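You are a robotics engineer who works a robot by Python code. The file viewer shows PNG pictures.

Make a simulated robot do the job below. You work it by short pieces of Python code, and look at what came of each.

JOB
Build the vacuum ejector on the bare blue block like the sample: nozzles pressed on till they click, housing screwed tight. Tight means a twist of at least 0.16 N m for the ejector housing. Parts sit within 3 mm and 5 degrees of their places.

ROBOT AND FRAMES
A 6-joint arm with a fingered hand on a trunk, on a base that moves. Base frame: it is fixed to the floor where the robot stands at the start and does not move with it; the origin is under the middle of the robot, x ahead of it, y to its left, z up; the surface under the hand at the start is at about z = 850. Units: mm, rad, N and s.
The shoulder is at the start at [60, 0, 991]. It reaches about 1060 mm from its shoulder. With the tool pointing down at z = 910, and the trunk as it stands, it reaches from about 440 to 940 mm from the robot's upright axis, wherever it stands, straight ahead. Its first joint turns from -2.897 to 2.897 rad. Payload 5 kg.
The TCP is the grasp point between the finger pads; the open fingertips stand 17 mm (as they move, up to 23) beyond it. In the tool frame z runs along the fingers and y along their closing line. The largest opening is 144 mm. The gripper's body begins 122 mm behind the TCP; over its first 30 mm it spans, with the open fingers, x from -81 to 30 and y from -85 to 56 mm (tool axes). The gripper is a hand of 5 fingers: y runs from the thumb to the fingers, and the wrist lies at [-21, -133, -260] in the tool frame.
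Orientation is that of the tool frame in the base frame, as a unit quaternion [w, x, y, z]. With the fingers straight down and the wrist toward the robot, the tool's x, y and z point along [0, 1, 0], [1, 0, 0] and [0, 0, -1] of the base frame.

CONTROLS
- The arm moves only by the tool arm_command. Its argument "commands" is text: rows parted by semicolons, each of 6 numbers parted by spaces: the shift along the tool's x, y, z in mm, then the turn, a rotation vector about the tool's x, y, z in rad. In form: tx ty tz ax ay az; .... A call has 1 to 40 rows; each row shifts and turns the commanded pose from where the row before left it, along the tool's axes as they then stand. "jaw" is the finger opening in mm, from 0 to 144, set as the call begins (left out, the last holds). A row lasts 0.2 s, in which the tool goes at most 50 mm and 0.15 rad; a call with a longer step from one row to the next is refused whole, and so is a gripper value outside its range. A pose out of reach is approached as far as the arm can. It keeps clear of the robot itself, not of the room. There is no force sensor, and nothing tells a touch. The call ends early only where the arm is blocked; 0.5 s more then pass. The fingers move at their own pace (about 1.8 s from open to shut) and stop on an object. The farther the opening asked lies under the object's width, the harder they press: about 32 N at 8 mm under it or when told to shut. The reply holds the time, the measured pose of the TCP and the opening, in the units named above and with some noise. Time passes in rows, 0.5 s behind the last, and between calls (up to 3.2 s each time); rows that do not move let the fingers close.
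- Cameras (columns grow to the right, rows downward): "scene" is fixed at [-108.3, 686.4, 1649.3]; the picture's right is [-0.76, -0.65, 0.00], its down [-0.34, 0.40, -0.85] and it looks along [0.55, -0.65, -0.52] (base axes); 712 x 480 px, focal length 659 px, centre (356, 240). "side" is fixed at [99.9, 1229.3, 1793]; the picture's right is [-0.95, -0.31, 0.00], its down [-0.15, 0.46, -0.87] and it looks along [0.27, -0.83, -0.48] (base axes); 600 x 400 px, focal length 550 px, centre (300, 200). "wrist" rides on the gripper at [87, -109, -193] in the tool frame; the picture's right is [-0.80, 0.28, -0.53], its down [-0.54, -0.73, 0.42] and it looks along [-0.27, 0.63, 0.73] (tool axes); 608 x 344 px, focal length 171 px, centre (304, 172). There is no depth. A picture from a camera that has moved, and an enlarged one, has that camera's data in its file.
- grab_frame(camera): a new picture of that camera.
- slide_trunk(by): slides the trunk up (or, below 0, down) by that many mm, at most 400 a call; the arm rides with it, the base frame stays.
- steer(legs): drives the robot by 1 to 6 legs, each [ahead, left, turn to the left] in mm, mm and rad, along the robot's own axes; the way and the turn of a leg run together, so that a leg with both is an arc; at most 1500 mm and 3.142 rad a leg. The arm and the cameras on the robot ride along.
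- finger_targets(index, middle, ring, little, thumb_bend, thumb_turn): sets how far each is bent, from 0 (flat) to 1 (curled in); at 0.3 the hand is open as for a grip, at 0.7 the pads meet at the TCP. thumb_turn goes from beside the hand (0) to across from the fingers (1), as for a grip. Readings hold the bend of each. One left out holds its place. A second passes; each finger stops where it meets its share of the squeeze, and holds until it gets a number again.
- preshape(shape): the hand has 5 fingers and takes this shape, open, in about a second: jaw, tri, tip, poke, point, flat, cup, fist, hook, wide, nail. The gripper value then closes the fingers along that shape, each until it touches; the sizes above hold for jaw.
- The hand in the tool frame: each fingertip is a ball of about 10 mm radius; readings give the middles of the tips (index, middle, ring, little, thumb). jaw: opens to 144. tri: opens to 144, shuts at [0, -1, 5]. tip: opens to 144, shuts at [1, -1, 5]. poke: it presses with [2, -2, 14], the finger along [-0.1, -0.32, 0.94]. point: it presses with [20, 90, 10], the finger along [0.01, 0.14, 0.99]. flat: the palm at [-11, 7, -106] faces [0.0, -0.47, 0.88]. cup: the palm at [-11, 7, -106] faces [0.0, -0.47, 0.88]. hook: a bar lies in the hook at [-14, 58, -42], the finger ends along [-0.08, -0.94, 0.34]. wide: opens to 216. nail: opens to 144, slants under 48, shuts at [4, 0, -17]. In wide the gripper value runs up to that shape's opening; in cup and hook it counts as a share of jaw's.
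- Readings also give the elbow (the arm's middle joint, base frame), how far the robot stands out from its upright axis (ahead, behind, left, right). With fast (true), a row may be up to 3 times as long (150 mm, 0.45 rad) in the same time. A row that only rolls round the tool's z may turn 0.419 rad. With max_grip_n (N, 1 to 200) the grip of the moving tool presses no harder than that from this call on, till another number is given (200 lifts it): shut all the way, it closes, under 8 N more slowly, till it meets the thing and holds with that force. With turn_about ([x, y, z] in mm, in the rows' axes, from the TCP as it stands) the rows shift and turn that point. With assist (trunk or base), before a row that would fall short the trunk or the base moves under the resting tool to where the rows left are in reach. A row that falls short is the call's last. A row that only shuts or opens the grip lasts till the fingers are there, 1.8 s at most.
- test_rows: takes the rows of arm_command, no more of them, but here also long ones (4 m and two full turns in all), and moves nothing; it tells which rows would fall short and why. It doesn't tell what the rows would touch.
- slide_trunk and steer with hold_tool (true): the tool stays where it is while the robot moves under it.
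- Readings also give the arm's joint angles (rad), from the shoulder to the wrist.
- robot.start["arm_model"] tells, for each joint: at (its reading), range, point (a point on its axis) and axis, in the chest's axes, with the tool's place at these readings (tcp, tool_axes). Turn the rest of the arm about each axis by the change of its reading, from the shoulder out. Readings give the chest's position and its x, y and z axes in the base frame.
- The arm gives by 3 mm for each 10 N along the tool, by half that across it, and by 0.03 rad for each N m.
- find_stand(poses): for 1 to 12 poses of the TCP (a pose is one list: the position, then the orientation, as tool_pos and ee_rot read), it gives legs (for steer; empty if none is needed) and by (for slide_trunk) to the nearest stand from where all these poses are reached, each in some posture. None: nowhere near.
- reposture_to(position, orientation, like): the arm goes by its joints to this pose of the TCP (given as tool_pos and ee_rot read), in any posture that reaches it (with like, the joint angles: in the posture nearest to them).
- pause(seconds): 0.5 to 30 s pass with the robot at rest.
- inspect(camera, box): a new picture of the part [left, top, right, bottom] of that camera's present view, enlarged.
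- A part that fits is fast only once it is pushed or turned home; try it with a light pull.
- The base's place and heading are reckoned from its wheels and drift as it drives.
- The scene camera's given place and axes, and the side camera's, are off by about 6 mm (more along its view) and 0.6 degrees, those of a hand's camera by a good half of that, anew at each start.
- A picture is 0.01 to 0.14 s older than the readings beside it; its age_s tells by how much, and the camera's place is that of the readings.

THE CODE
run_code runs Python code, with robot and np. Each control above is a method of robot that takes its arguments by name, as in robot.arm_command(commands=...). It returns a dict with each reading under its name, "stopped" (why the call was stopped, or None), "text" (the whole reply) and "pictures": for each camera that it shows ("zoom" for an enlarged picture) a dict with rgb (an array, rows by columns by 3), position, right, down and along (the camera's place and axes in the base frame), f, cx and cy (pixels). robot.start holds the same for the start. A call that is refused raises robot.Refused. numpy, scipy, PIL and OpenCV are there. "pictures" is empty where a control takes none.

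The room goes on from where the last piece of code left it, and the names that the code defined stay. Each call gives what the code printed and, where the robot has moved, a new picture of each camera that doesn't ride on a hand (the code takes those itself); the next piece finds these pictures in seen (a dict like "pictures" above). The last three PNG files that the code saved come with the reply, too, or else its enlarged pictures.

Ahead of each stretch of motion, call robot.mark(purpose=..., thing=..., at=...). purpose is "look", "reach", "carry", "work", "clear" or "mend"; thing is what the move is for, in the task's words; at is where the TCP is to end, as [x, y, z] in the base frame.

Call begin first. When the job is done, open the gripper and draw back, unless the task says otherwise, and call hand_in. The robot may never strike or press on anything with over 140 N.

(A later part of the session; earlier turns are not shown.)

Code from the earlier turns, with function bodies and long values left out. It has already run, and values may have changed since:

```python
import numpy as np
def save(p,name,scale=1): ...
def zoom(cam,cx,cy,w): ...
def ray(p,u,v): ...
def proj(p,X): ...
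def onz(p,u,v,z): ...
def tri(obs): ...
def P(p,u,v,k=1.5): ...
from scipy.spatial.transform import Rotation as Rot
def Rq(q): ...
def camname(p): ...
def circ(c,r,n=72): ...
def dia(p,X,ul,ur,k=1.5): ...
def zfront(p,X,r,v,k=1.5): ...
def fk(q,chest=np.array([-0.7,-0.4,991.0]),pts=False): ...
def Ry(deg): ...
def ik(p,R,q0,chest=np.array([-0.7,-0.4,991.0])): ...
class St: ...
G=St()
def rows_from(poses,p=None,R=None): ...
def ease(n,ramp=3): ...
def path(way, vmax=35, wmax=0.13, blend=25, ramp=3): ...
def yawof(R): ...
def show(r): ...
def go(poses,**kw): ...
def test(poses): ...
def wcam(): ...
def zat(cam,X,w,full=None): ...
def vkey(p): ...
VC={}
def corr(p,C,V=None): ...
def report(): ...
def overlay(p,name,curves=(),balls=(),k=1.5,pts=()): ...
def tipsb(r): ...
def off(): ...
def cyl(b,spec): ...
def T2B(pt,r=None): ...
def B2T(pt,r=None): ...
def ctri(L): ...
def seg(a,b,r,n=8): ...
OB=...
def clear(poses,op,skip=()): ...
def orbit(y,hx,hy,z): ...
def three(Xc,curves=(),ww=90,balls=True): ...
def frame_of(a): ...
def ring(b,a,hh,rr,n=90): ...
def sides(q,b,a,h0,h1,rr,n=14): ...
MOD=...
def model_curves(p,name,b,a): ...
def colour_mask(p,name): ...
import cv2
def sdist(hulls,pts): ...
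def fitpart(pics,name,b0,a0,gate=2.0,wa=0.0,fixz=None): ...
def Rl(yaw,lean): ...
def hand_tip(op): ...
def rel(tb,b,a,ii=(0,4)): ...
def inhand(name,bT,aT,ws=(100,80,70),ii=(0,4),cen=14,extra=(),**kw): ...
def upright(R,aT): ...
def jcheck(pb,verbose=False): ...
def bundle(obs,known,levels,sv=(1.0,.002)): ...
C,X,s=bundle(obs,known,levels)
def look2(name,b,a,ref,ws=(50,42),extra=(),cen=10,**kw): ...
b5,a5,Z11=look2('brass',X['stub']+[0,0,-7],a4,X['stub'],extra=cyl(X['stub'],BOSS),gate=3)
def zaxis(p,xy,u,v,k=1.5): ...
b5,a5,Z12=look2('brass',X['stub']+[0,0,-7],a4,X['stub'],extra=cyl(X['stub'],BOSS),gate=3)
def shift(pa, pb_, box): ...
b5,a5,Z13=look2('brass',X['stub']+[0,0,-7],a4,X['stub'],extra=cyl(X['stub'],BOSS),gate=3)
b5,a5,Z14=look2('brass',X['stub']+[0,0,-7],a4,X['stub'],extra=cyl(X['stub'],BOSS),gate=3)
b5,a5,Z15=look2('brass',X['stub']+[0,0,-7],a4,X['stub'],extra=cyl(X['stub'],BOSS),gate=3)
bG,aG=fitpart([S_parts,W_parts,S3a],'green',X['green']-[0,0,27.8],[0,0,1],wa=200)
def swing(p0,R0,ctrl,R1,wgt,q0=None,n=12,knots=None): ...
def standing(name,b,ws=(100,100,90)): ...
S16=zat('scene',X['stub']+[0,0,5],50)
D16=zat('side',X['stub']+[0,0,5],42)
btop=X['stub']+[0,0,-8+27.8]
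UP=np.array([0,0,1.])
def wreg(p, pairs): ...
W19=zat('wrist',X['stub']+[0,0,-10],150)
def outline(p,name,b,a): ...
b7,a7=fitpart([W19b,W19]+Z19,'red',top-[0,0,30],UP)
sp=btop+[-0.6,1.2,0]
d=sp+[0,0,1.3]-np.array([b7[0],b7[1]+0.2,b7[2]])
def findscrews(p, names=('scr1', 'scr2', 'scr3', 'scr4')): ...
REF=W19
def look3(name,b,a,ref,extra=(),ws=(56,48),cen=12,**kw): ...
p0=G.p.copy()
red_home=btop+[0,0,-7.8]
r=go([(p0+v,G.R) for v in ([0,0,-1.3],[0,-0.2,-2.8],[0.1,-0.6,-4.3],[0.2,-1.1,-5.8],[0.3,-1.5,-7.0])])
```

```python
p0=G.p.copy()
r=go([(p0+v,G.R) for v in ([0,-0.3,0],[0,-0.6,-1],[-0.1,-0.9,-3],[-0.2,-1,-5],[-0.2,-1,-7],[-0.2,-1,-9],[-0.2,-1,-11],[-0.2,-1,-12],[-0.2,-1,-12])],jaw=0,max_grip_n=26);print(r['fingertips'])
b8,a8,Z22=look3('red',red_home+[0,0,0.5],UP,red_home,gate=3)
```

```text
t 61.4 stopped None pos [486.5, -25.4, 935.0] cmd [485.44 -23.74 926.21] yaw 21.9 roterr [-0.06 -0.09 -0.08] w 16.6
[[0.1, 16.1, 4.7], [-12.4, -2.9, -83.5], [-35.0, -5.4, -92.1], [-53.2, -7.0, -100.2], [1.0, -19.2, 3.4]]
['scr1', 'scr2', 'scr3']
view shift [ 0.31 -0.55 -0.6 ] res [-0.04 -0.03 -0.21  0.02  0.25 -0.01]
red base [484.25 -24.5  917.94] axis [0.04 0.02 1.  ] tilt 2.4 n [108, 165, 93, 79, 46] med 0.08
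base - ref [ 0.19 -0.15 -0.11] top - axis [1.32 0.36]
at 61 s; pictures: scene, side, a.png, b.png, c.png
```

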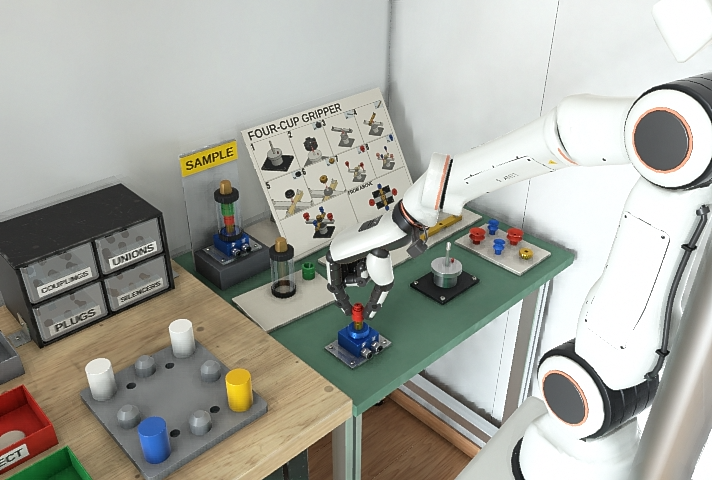

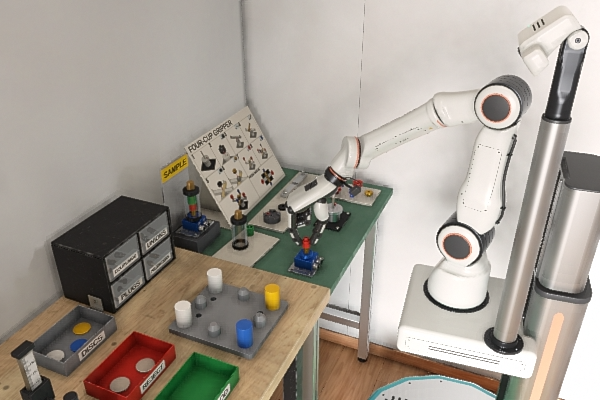

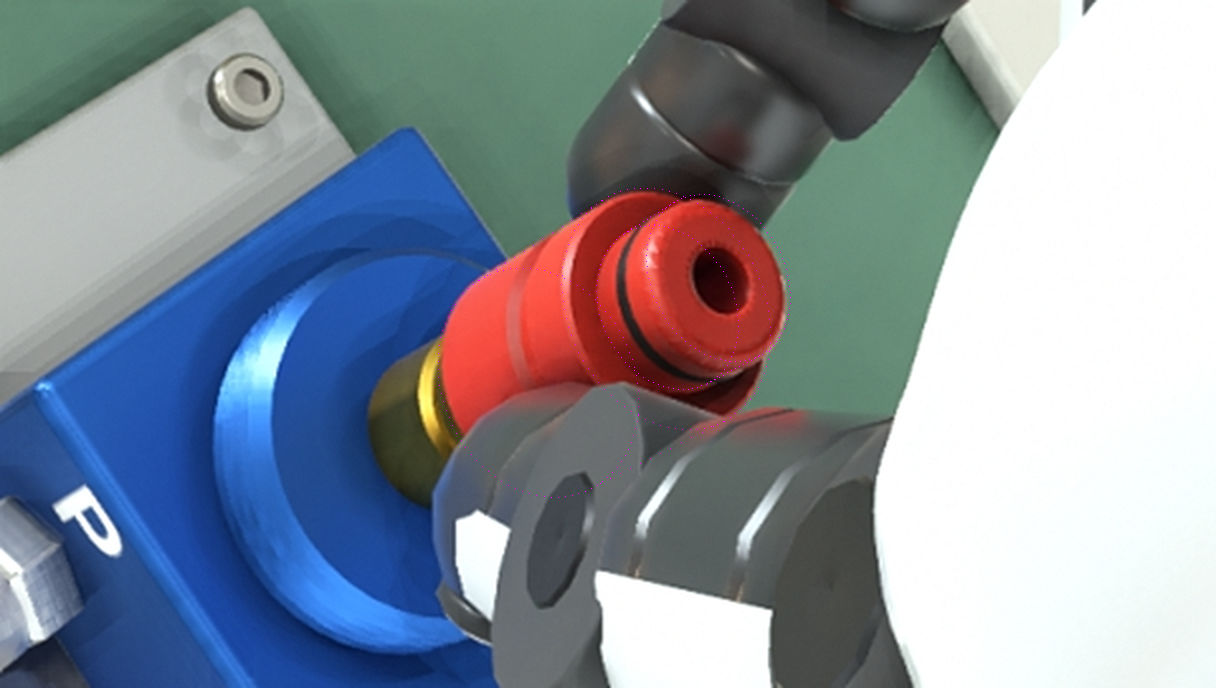

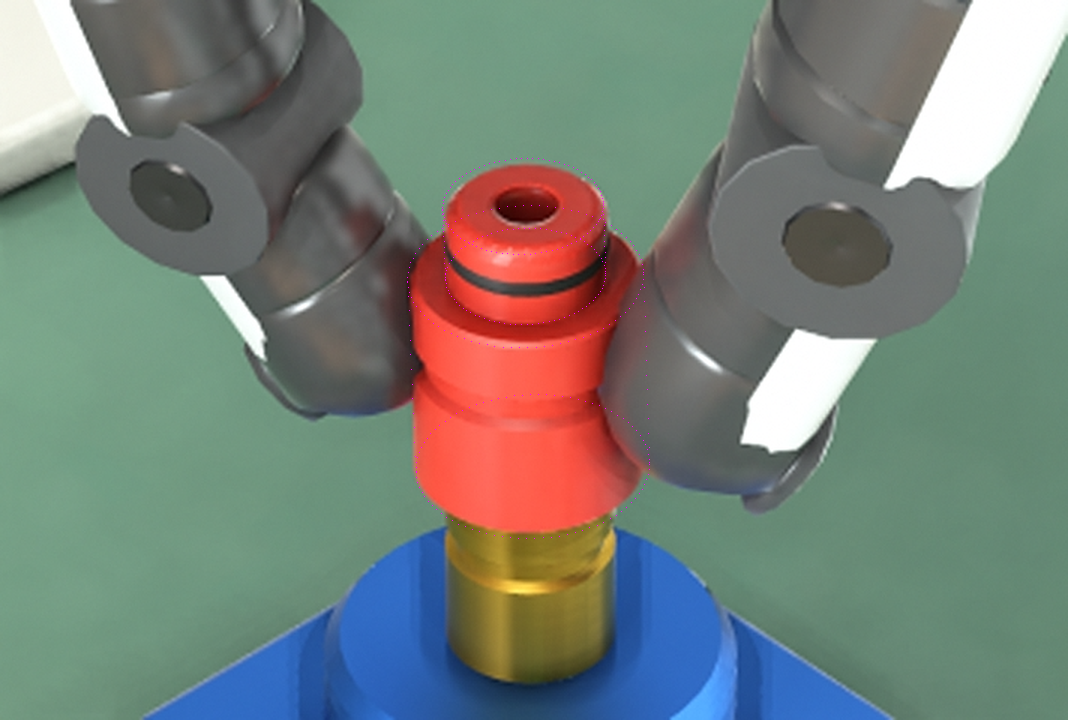

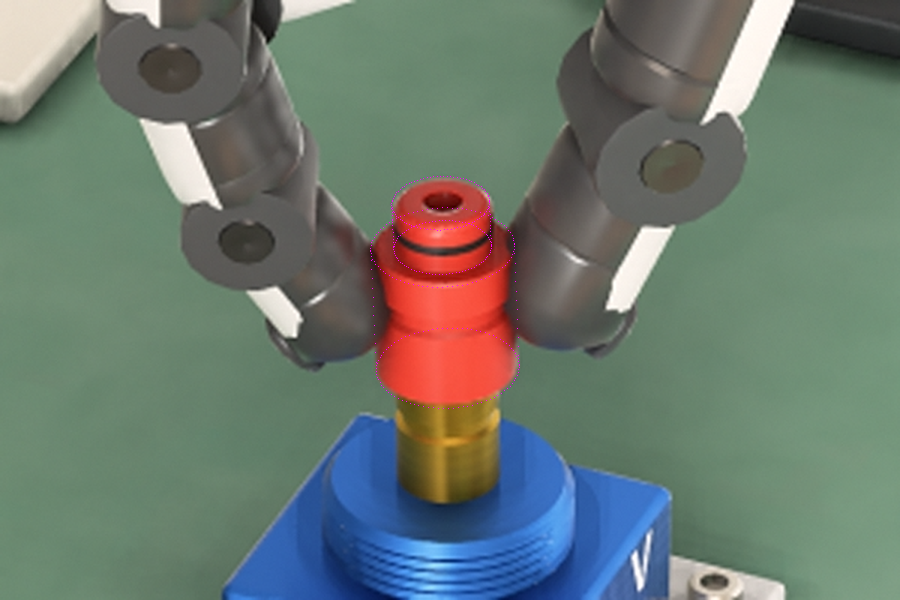

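```python
p0=G.p.copy()
r=go([(p0+v,G.R) for v in ([-0.3,0,3],[-0.5,0,6.5],[-0.6,0,9.5],[-0.6,0,12],[-0.6,0,12])]);print(r['fingertips'])
b8,a8,Z23=look3('red',red_home+[0,0,0.5],UP,red_home,gate=3)
print(shift(Z22[1],Z23[1],(440,160,610,320)),shift(Z22[2],Z23[2],(390,175,497,270)))
```

```text
t 62.7 stopped None pos [486.0, -25.0, 937.3] cmd [484.84 -23.74 938.21] yaw 21.9 roterr [ 0.06  0.1  -0.14] w 15.8
[[0.1, 16.1, 4.7], [-12.4, -2.9, -83.5], [-35.0, -5.4, -92.1], [-53.2, -7.0, -100.2], [1.0, -19.2, 3.4]]
['scr1', 'scr2', 'scr3']
view shift [-0.83 -0.24 -0.58] res [-0.03 -0.09 -0.08  0.06  0.06  0.01]
red base [483.84 -24.53 918.12] axis [0.02 0.02 1.  ] tilt 1.8 n [106, 162, 87, 75, 43] med 0.07
base - ref [-0.22 -0.19  0.06] top - axis [0.46 0.46]
(np.float64(0.58), np.float64(0.23), 0.99) (np.float64(0.66), np.float64(0.03), 0.99)
at 63 s; pictures: scene, side, a.png, b.png, c.png
```

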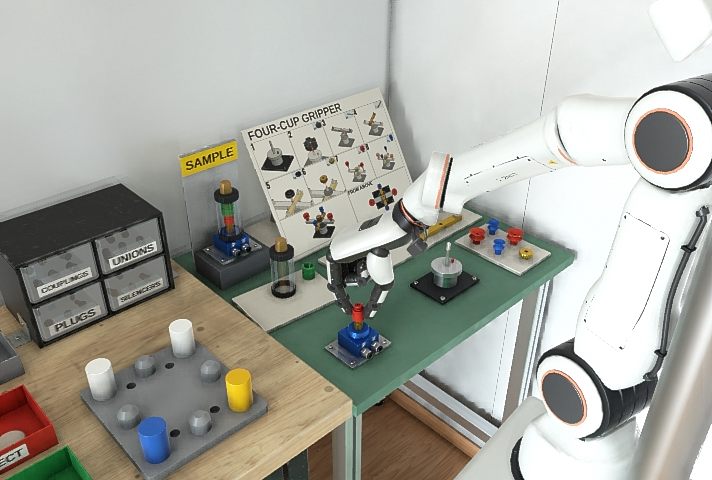

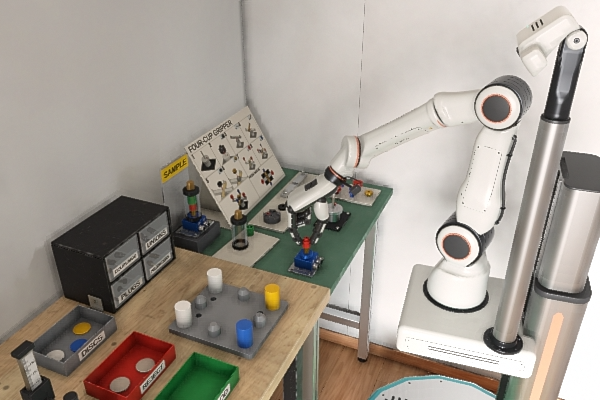

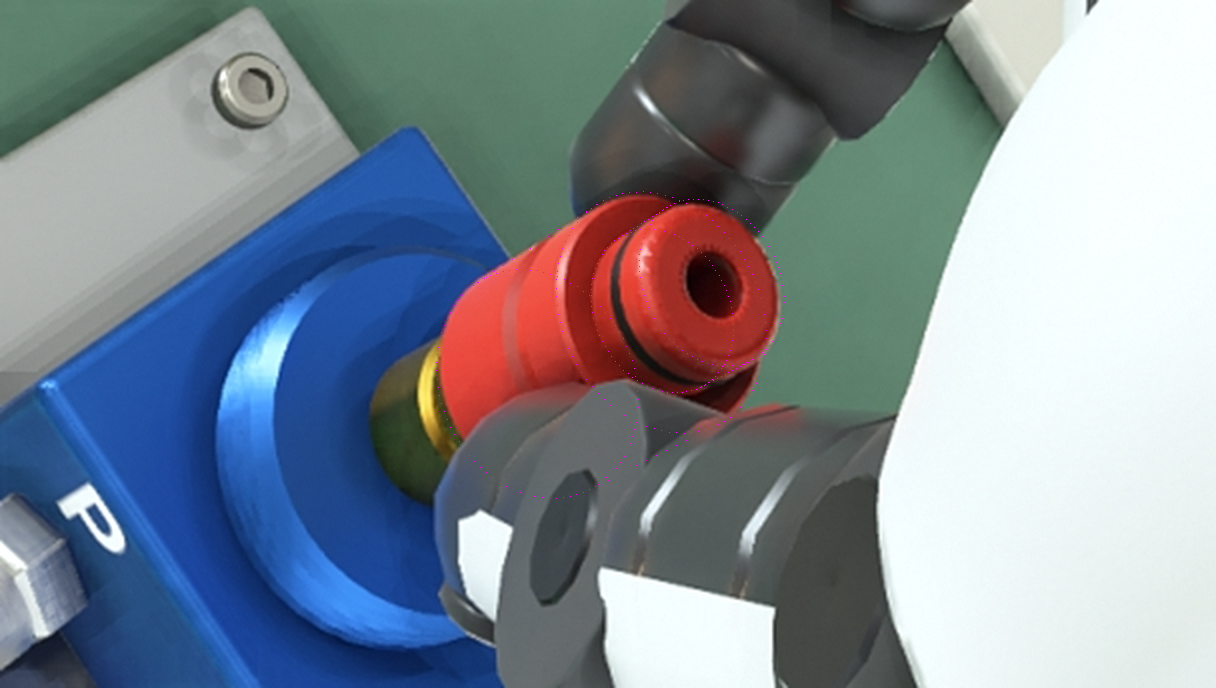

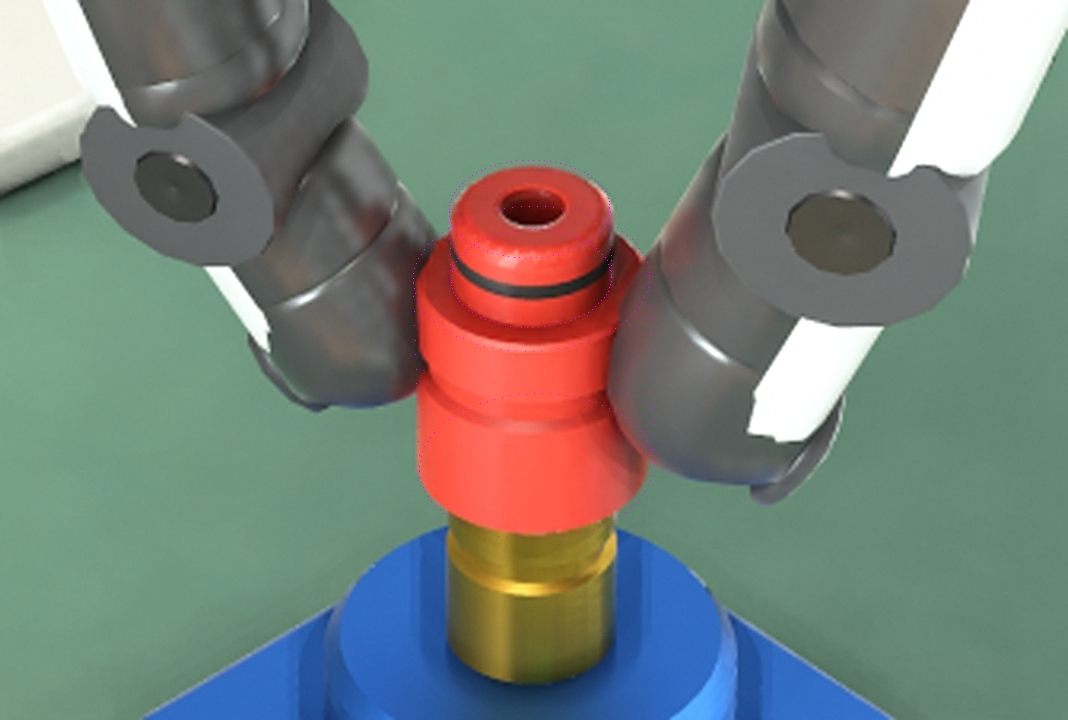

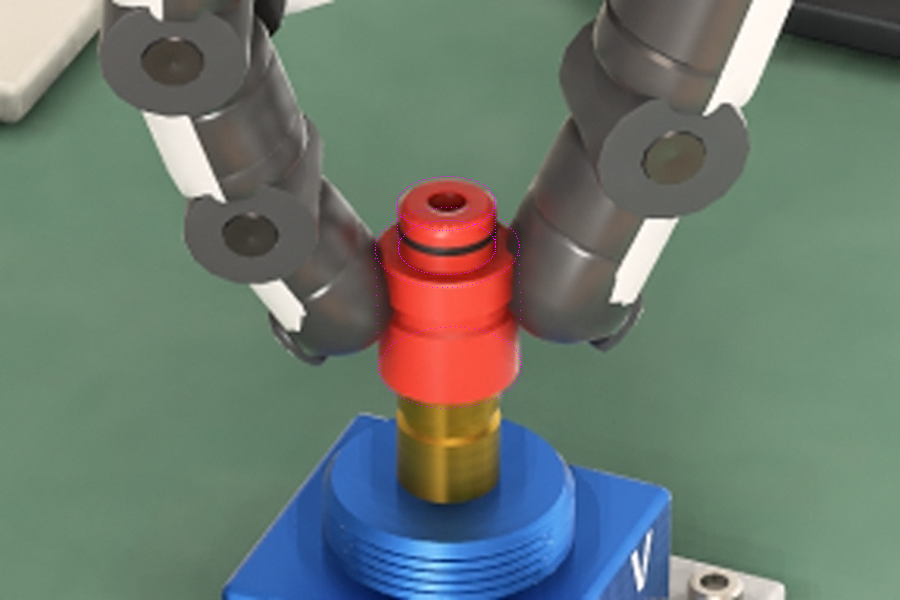

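```python
OB['red']=[(X['stub'],11,918,948)]
R=Ry(2);gG=np.r_[bG[:2],859.8+18]-R@np.array([0.8,-1.3,4.6]);print(gG)
o_=np.array([0,-1.5,0.5])
way=[(G.p+[0,0,38],G.R),(np.array([560,-75,978.]),Ry(14)),(np.array([660,-116,950.]),Ry(4)),(gG+[0,0,44]-o_,R),(gG+[0,0,28]-o_,R)]
pb=[(G.p.copy(),G.R)]*2+path(way,vmax=30,wmax=0.12,blend=16);c_=clear(pb[2:],46);print(len(pb),jcheck(pb),{k_:v for k_,v in c_.items() if v<50})
print({k_:v for k_,v in clear([(gG,R)],46,skip=['green']).items() if v<50})
if min(c_.values())>5:
    robot.mark(purpose='reach',thing='green nozzle',at=(gG+[0,0,28]).tolist())
    r=go(pb,jaw=46);print(r['fingertips'])
    bw,Z24=standing('green',np.r_[bG[:2],859.8])
    S24=zat('scene',X['stub']+[0,0,18],60);D24=zat('side',X['stub']+[0,0,18],52)
    overlay(S24,'c.png',model_curves(S24,'red',red_home,UP)+model_curves(S24,'brass',X['stub']-[0,0,8],UP))
```

```text
[ 702.73 -119.5   882.4 ]
15 (array([0.01, 0.08, 0.  , 0.07, 0.06, 0.04, 0.09]), np.float64(0.0), array([ 0.27,  0.38,  0.  ,  1.78,  0.37,  0.46, -0.82])) {'housing': 17.7, 'red': 10.0, 'green': 13.0, 'brass': 16.0, 'block': 31.1}
{'housing': 32.4}
t 67.2 stopped None pos [702.2, -120.3, 909.6] cmd [ 702.73 -118.    909.9 ] yaw 2.0 roterr [0.32 0.33 0.03] w 45.7
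[[-0.3, 34.1, 5.9], [-12.7, -4.5, -66.7], [-35.1, -10.2, -79.1], [-51.8, -10.8, -87.8], [-0.1, -35.1, 3.8]]
green base [ 703.52 -119.97  854.24] axis [ 0. -0.  1.] tilt 0.0 n [103] med 0.03
in tool [-0.03  1.64 55.35]
at 67 s; pictures: scene, side, a.png, b.png, c.png
```

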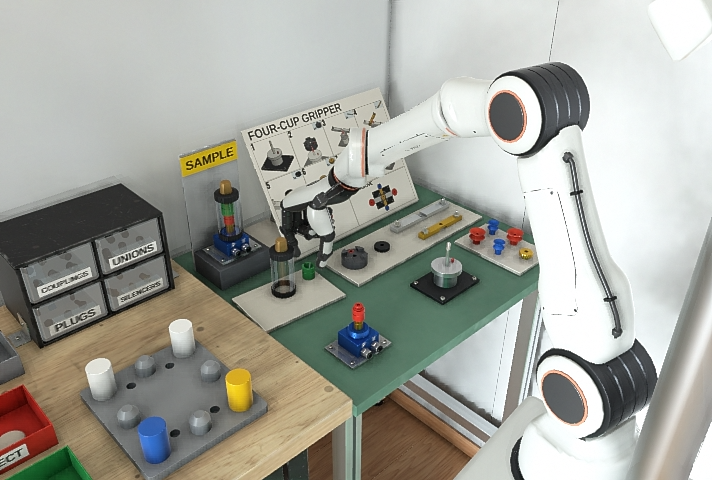

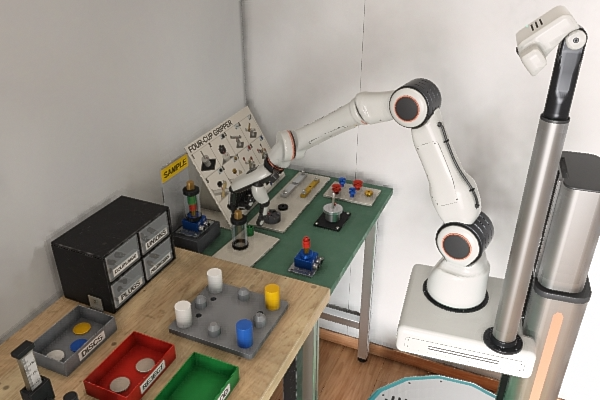

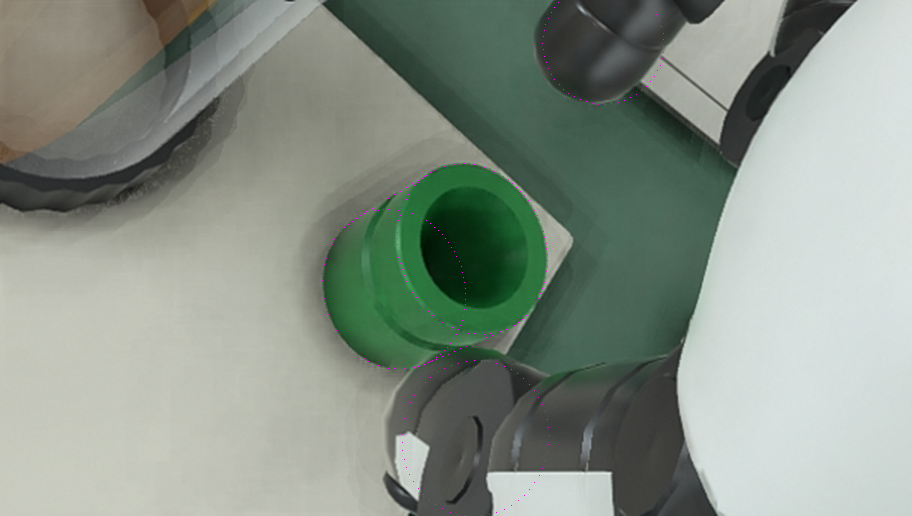

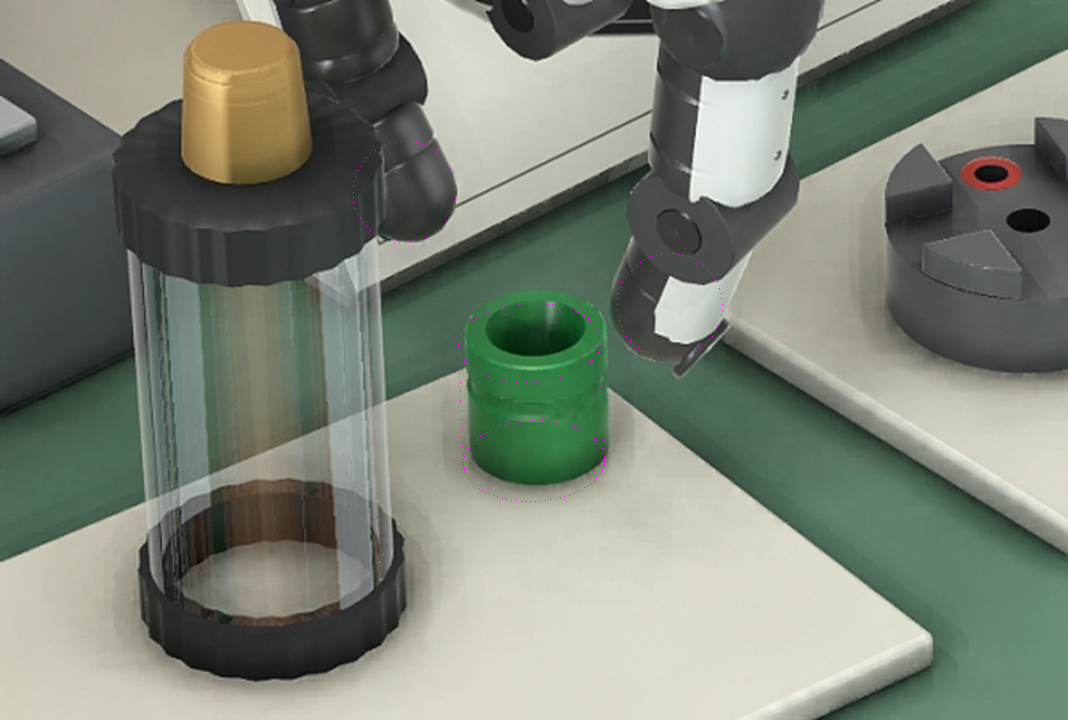

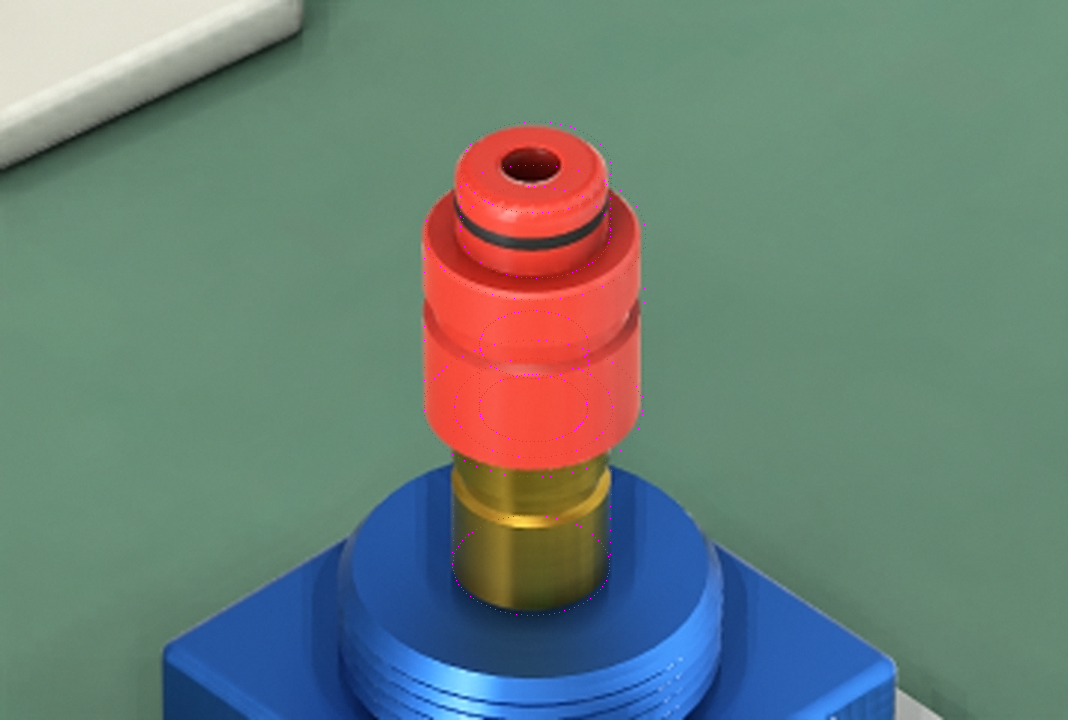

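```python
def standing(name,b,ws=(100,100,90)):
    c=b+[0,0,20];Z=[zat('wrist',c,ws[0]),zat('scene',c,ws[1]),zat('side',c,ws[2])]
    bw,_=fitpart([Z[0]],name,b,[0,0,1],wa=200,fixz=b[2],gate=3);tb=tipsb(G.last)
    o=corr(Z[0],C)['position'];m=bw+[0,0,14];m=o+(m-o)*(b[2]+14-o[2])/(m[2]-o[2]);bw=m-[0,0,14]
    for z,n in zip(Z[:2],'ab'): overlay(z,n+'.png',model_curves(z,name,bw,np.array([0,0,1.])),[(tb[i],10) for i in ((0,4) if G.last['shape']=='tip' else (0,1,4))])
    print('in tool',B2T(bw));return bw,Z
tg=G.p+G.R@np.array([1.2,0.3,27.2])
robot.mark(purpose='reach',thing='green nozzle',at=tg.tolist())
r=go(path([(tg,G.R)],vmax=11,ramp=2));print(r['fingertips'])
bw,Z25=standing('green',np.r_[bG[:2],859.8])
```

```text
t 68.4 stopped None pos [701.9, -119.2, 882.7] cmd [ 702.98 -116.79  882.7 ] yaw 2.0 roterr [0.32 0.17 0.03] w 45.7
[[-0.3, 34.1, 5.9], [-12.7, -4.5, -66.7], [-35.1, -10.2, -79.1], [-51.8, -10.8, -87.8], [-0.1, -35.1, 3.8]]
green base [ 702.39 -120.9   856.09] axis [-0. -0.  1.] tilt 0.0 n [112] med 0.07
in tool [-0.27 -1.51 22.9 ]
at 68 s; pictures: scene, side, a.png, b.png
```

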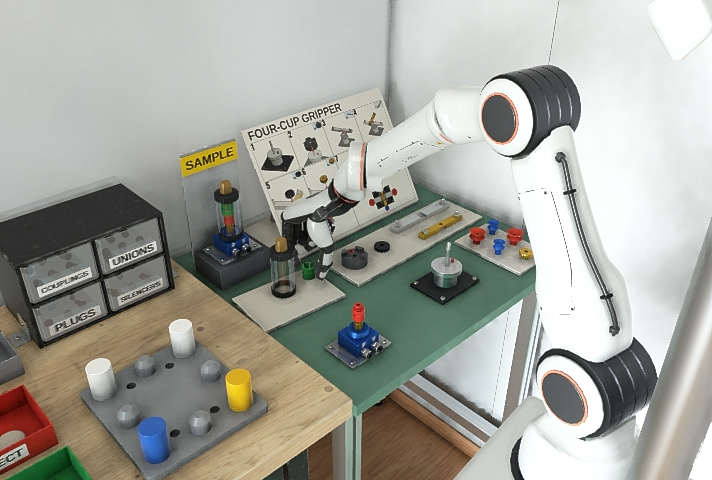

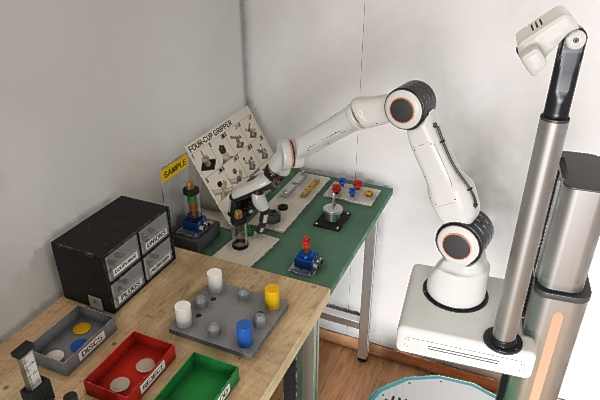

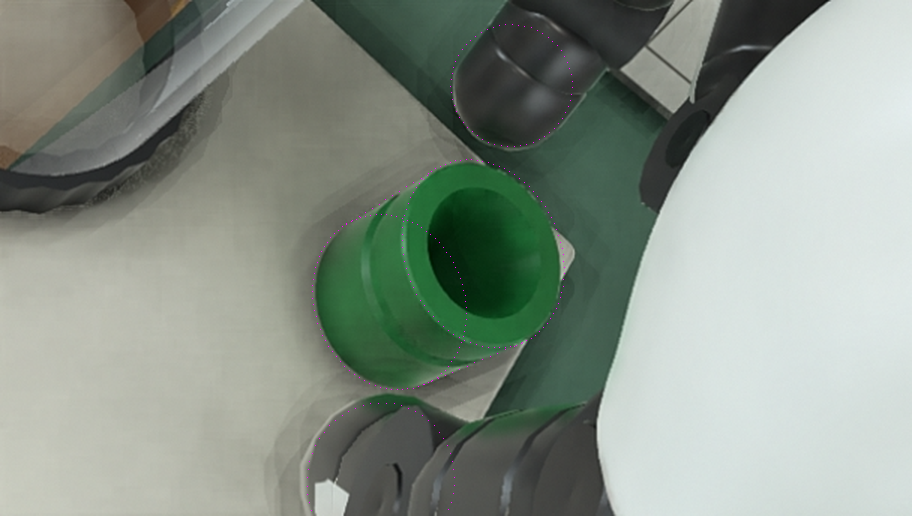

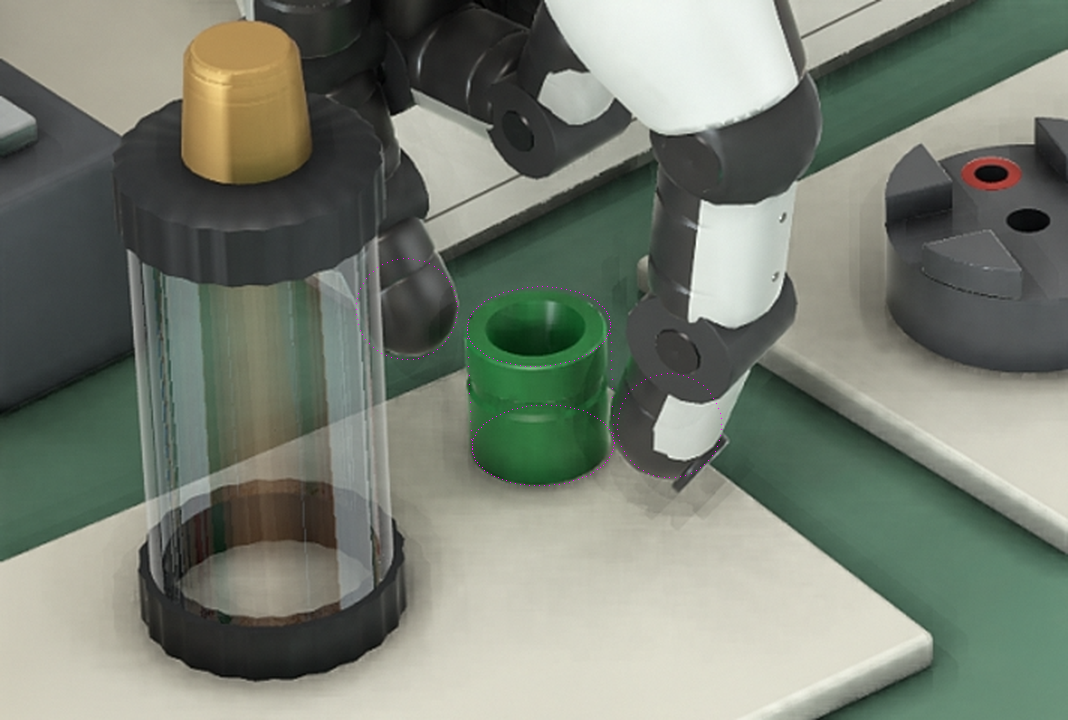

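```python
MOD['green']=[(0,27.2,13.7)]
r=go([(G.p.copy(),G.R)]*6,jaw=0,max_grip_n=10);print(r['fingertips'])
b6,a6,bT,aT,Z26=inhand('green',B2T(np.r_[bG[:2],859.8]),np.array([0,0,-1.]),ws=(100,80,70),wa=1)
```

```text
t 70.7 stopped None pos [701.9, -119.2, 882.7] cmd [ 702.98 -116.79  882.7 ] yaw 2.0 roterr [0.16 0.17 0.03] w 22.9
[[1.2, 18.0, 5.6], [-12.4, -4.2, -83.1], [-34.8, -8.4, -92.2], [-52.1, -8.6, -98.7], [-0.2, -24.7, 4.2]]
green base [ 699.59 -118.76  860.65] axis [-0.05 -0.02  1.  ] tilt 2.8 n [87, 93, 41] med 0.12
tip 0 height 15.4 radial [20.95  1.69  0.99] 21.0
tip 4 height 19.0 radial [-21.51  -1.16  -1.01] 21.6
in tool [ 0.46 -2.23 22.06] [-0.01 -0.05 -1.  ]
at 71 s; pictures: scene, side, a.png, b.png, c.png
```

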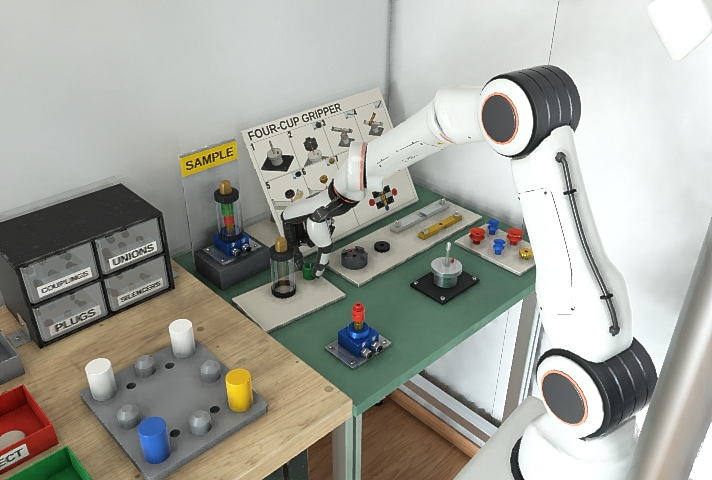

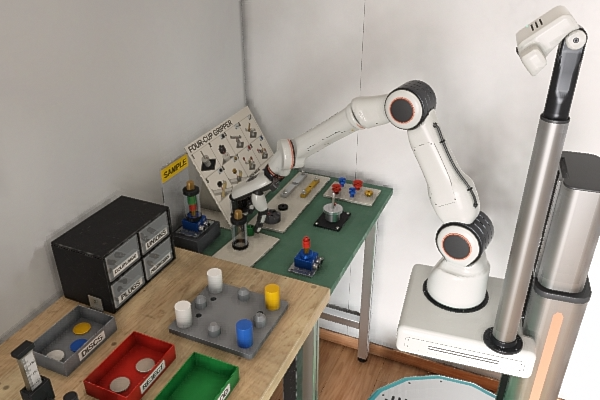

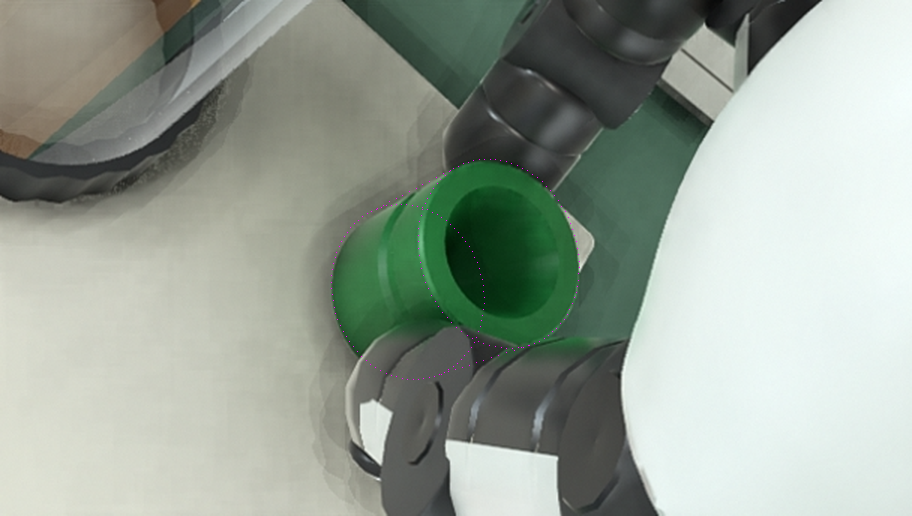

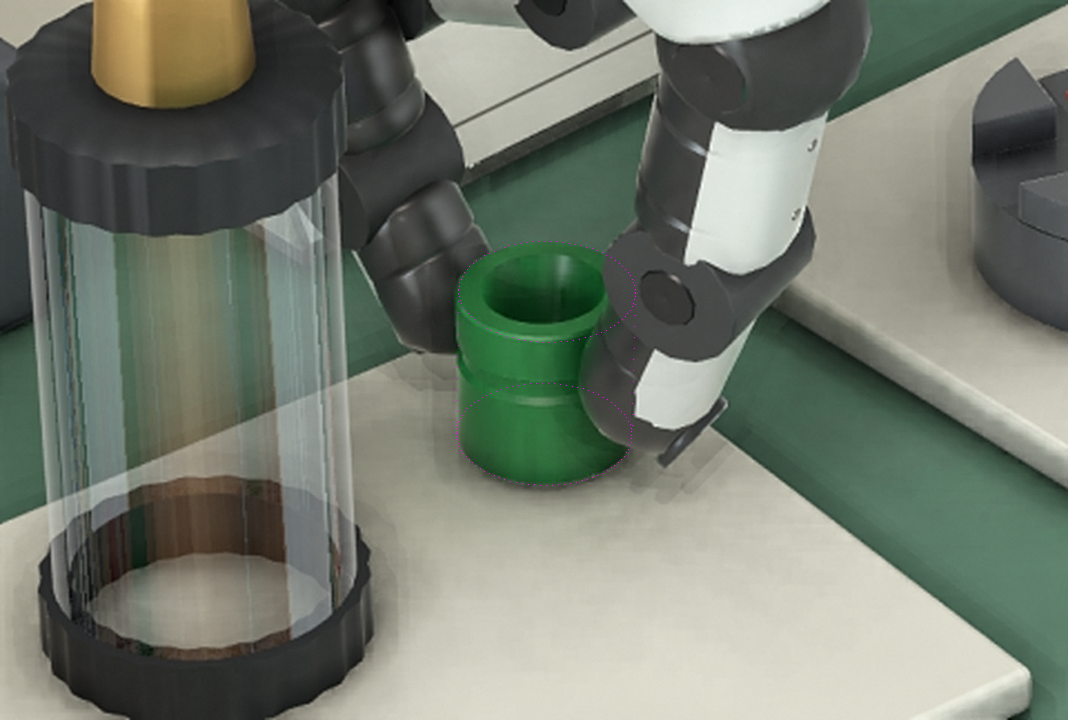

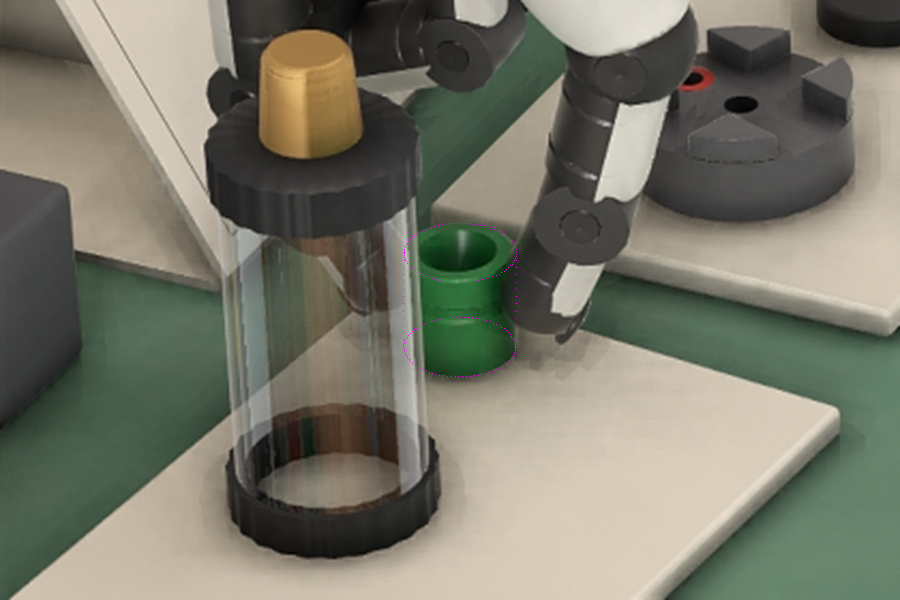

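```python
RP=upright(Ry(22),aT);rtop=red_home+[0,0,30];green_home=red_home+[0,0,22]
hov=rtop+[0.3,0.3,4]-RP@bT+[0.2,1.8,-0.8]
way=[(G.p+[-4,-1,30],G.R),(np.array([630,-105,958.]),Ry(6)),(np.array([540,-52,992.]),Ry(17)),(hov+[0,0,14],RP),(hov,RP)]
pb=path(way,vmax=28,wmax=0.12,blend=16);c_=clear(pb,24,skip=['green']);print(len(pb),jcheck(pb),{k_:v for k_,v in c_.items() if v<50})
print([np.round(p+R_@bT-rtop) for p,R_ in pb[-6:]])
if min(c_.values())>5:
    robot.mark(purpose='carry',thing='green nozzle',at=hov.tolist())
    r=go(pb);print(r['fingertips'])
    b9,a9,Z27=look3('green',rtop+[0,0,4.5],UP,rtop,ws=(64,54),gate=3)
```

```text
14 (array([0.02, 0.07, 0.  , 0.06, 0.04, 0.04, 0.07]), np.float64(0.0), array([ 0.25, -0.23,  0.  ,  2.31,  0.38,  0.74, -1.22])) {'housing': 16.6, 'red': 11.3, 'brass': 32.4}
[array([ 71., -38.,  15.]), array([ 49., -25.,  21.]), array([ 25., -12.,  19.]), array([ 7., -2., 16.]), array([1., 2., 9.]), array([1., 2., 3.])]
t 73.9 stopped None pos [488.4, -24.1, 973.1] cmd [487.69 -21.14 973.18] yaw 22.2 roterr [ 0.31 -0.22  0.17] w 22.9
[[1.2, 18.0, 5.6], [-12.4, -4.2, -83.1], [-35.4, -6.7, -93.2], [-52.3, -7.1, -100.5], [-0.2, -24.7, 4.2]]
['scr1', 'scr2', 'scr3']
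view shift [ 0.16  0.06 -0.64] res [-0.08 -0.03  0.02 -0.12  0.06  0.15]
green base [484.96 -24.14 950.26] axis [0.06 0.02 1.  ] tilt 3.7 n [140, 193, 100, 99, 52] med 0.12
base - ref [0.91 0.2  2.2 ] top - axis [2.56 0.82]
at 74 s; pictures: scene, side, a.png, b.png, c.png
```

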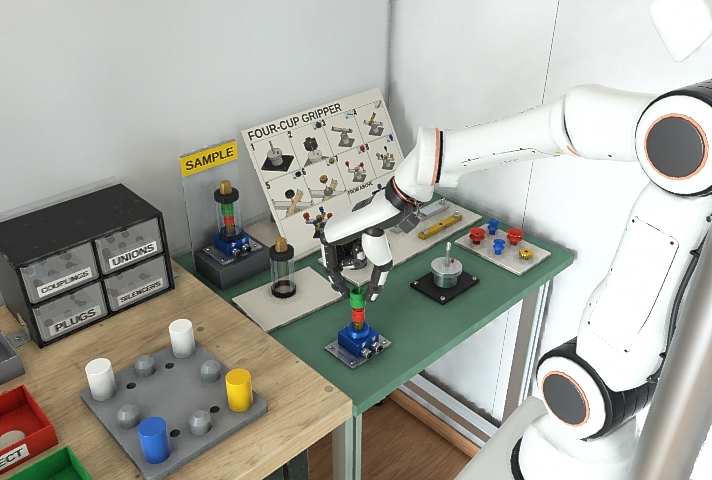

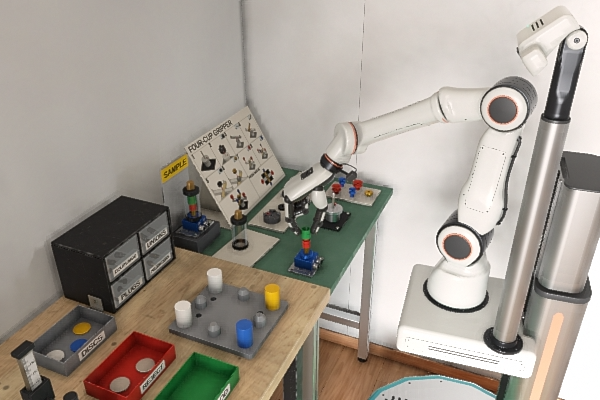

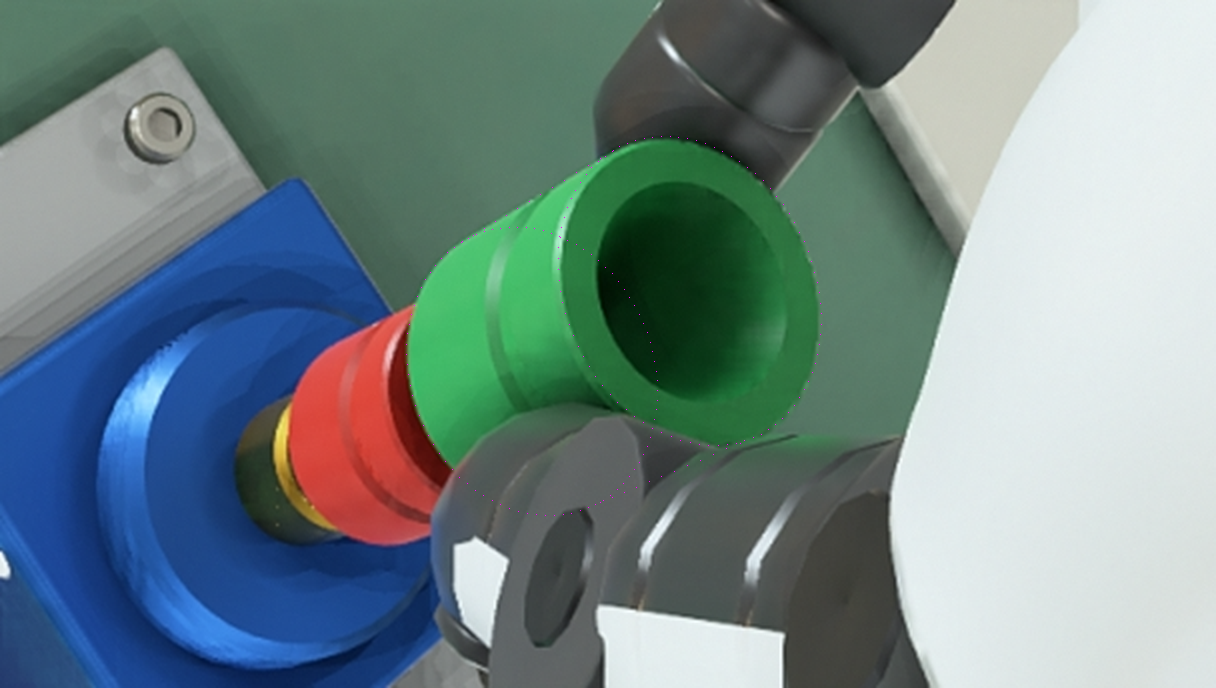

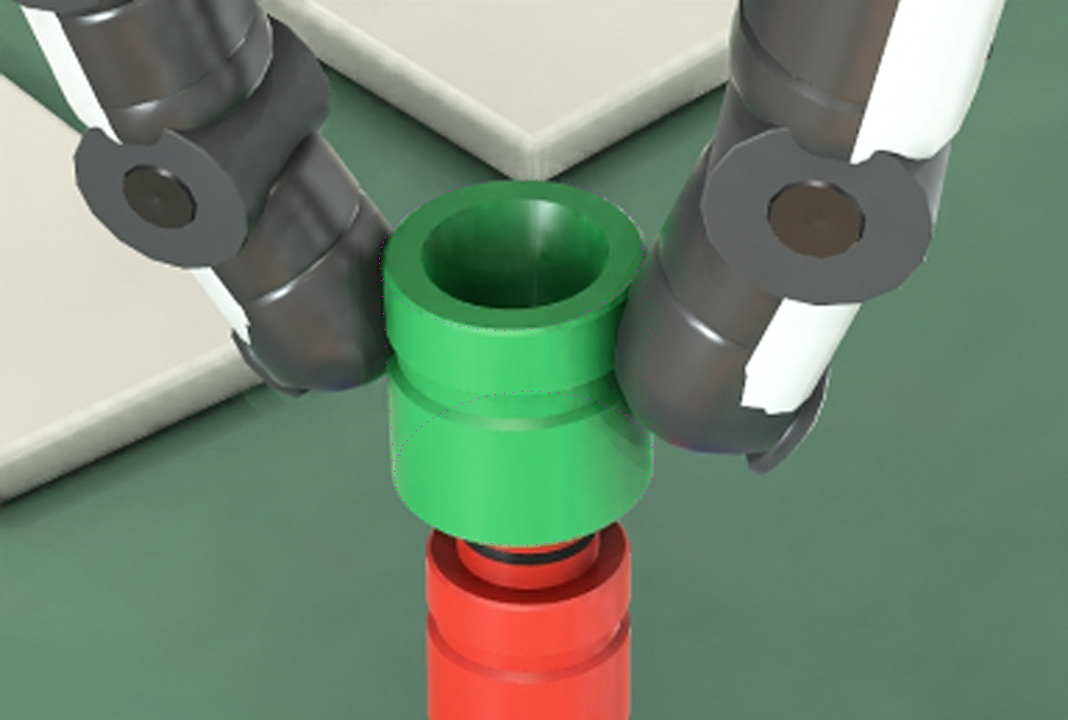

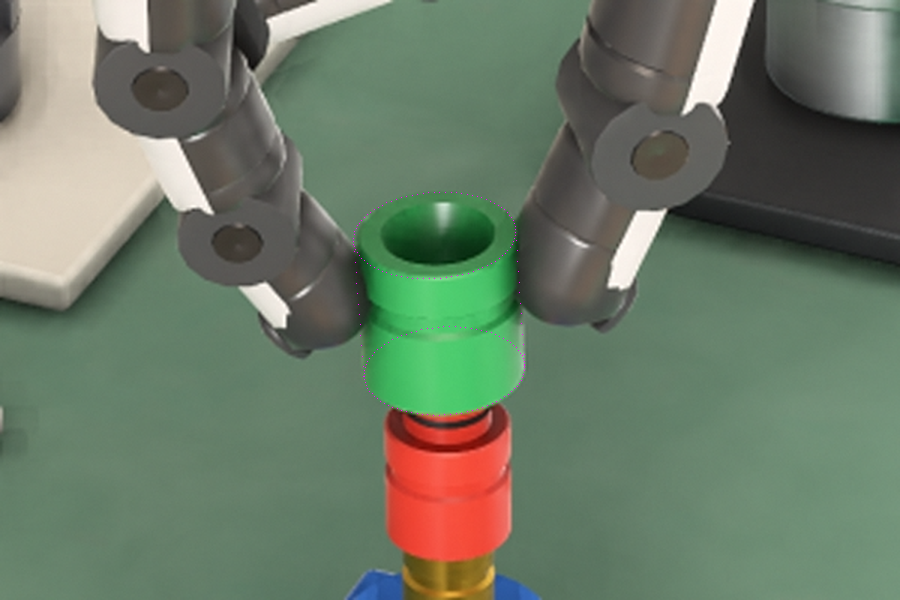

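```python
v=np.cross(a9,UP);Q=Rot.from_rotvec(v*0.9).as_matrix()
sp=rtop+[0.3,0.3,0.8]
pn=sp+Q@(G.p-b9);Rn=Q@G.R
r=go(path([(pn,Rn)],vmax=3,wmax=0.03,ramp=1))
b9,a9,Z28=look3('green',sp,UP,rtop,ws=(64,54),gate=2)
```

```text
t 74.9 stopped None pos [485.9, -23.8, 973.6] cmd [485.82 -21.52 971.95] yaw 22.2 roterr [-0.32  0.05  0.2 ] w 22.9
['scr1', 'scr2', 'scr3']
view shift [ 0.33 -0.94 -0.35] res [ 0.02 -0.06 -0.05 -0.08  0.05  0.08]
green base [483.27 -24.69 949.5 ] axis [0.01 0.01 1.  ] tilt 0.8 n [140, 183, 105, 99, 53] med 0.13
base - ref [-0.79 -0.35  1.45] top - axis [-0.56 -0.05]
at 75 s; pictures: scene, side, a.png, b.png, c.png
```

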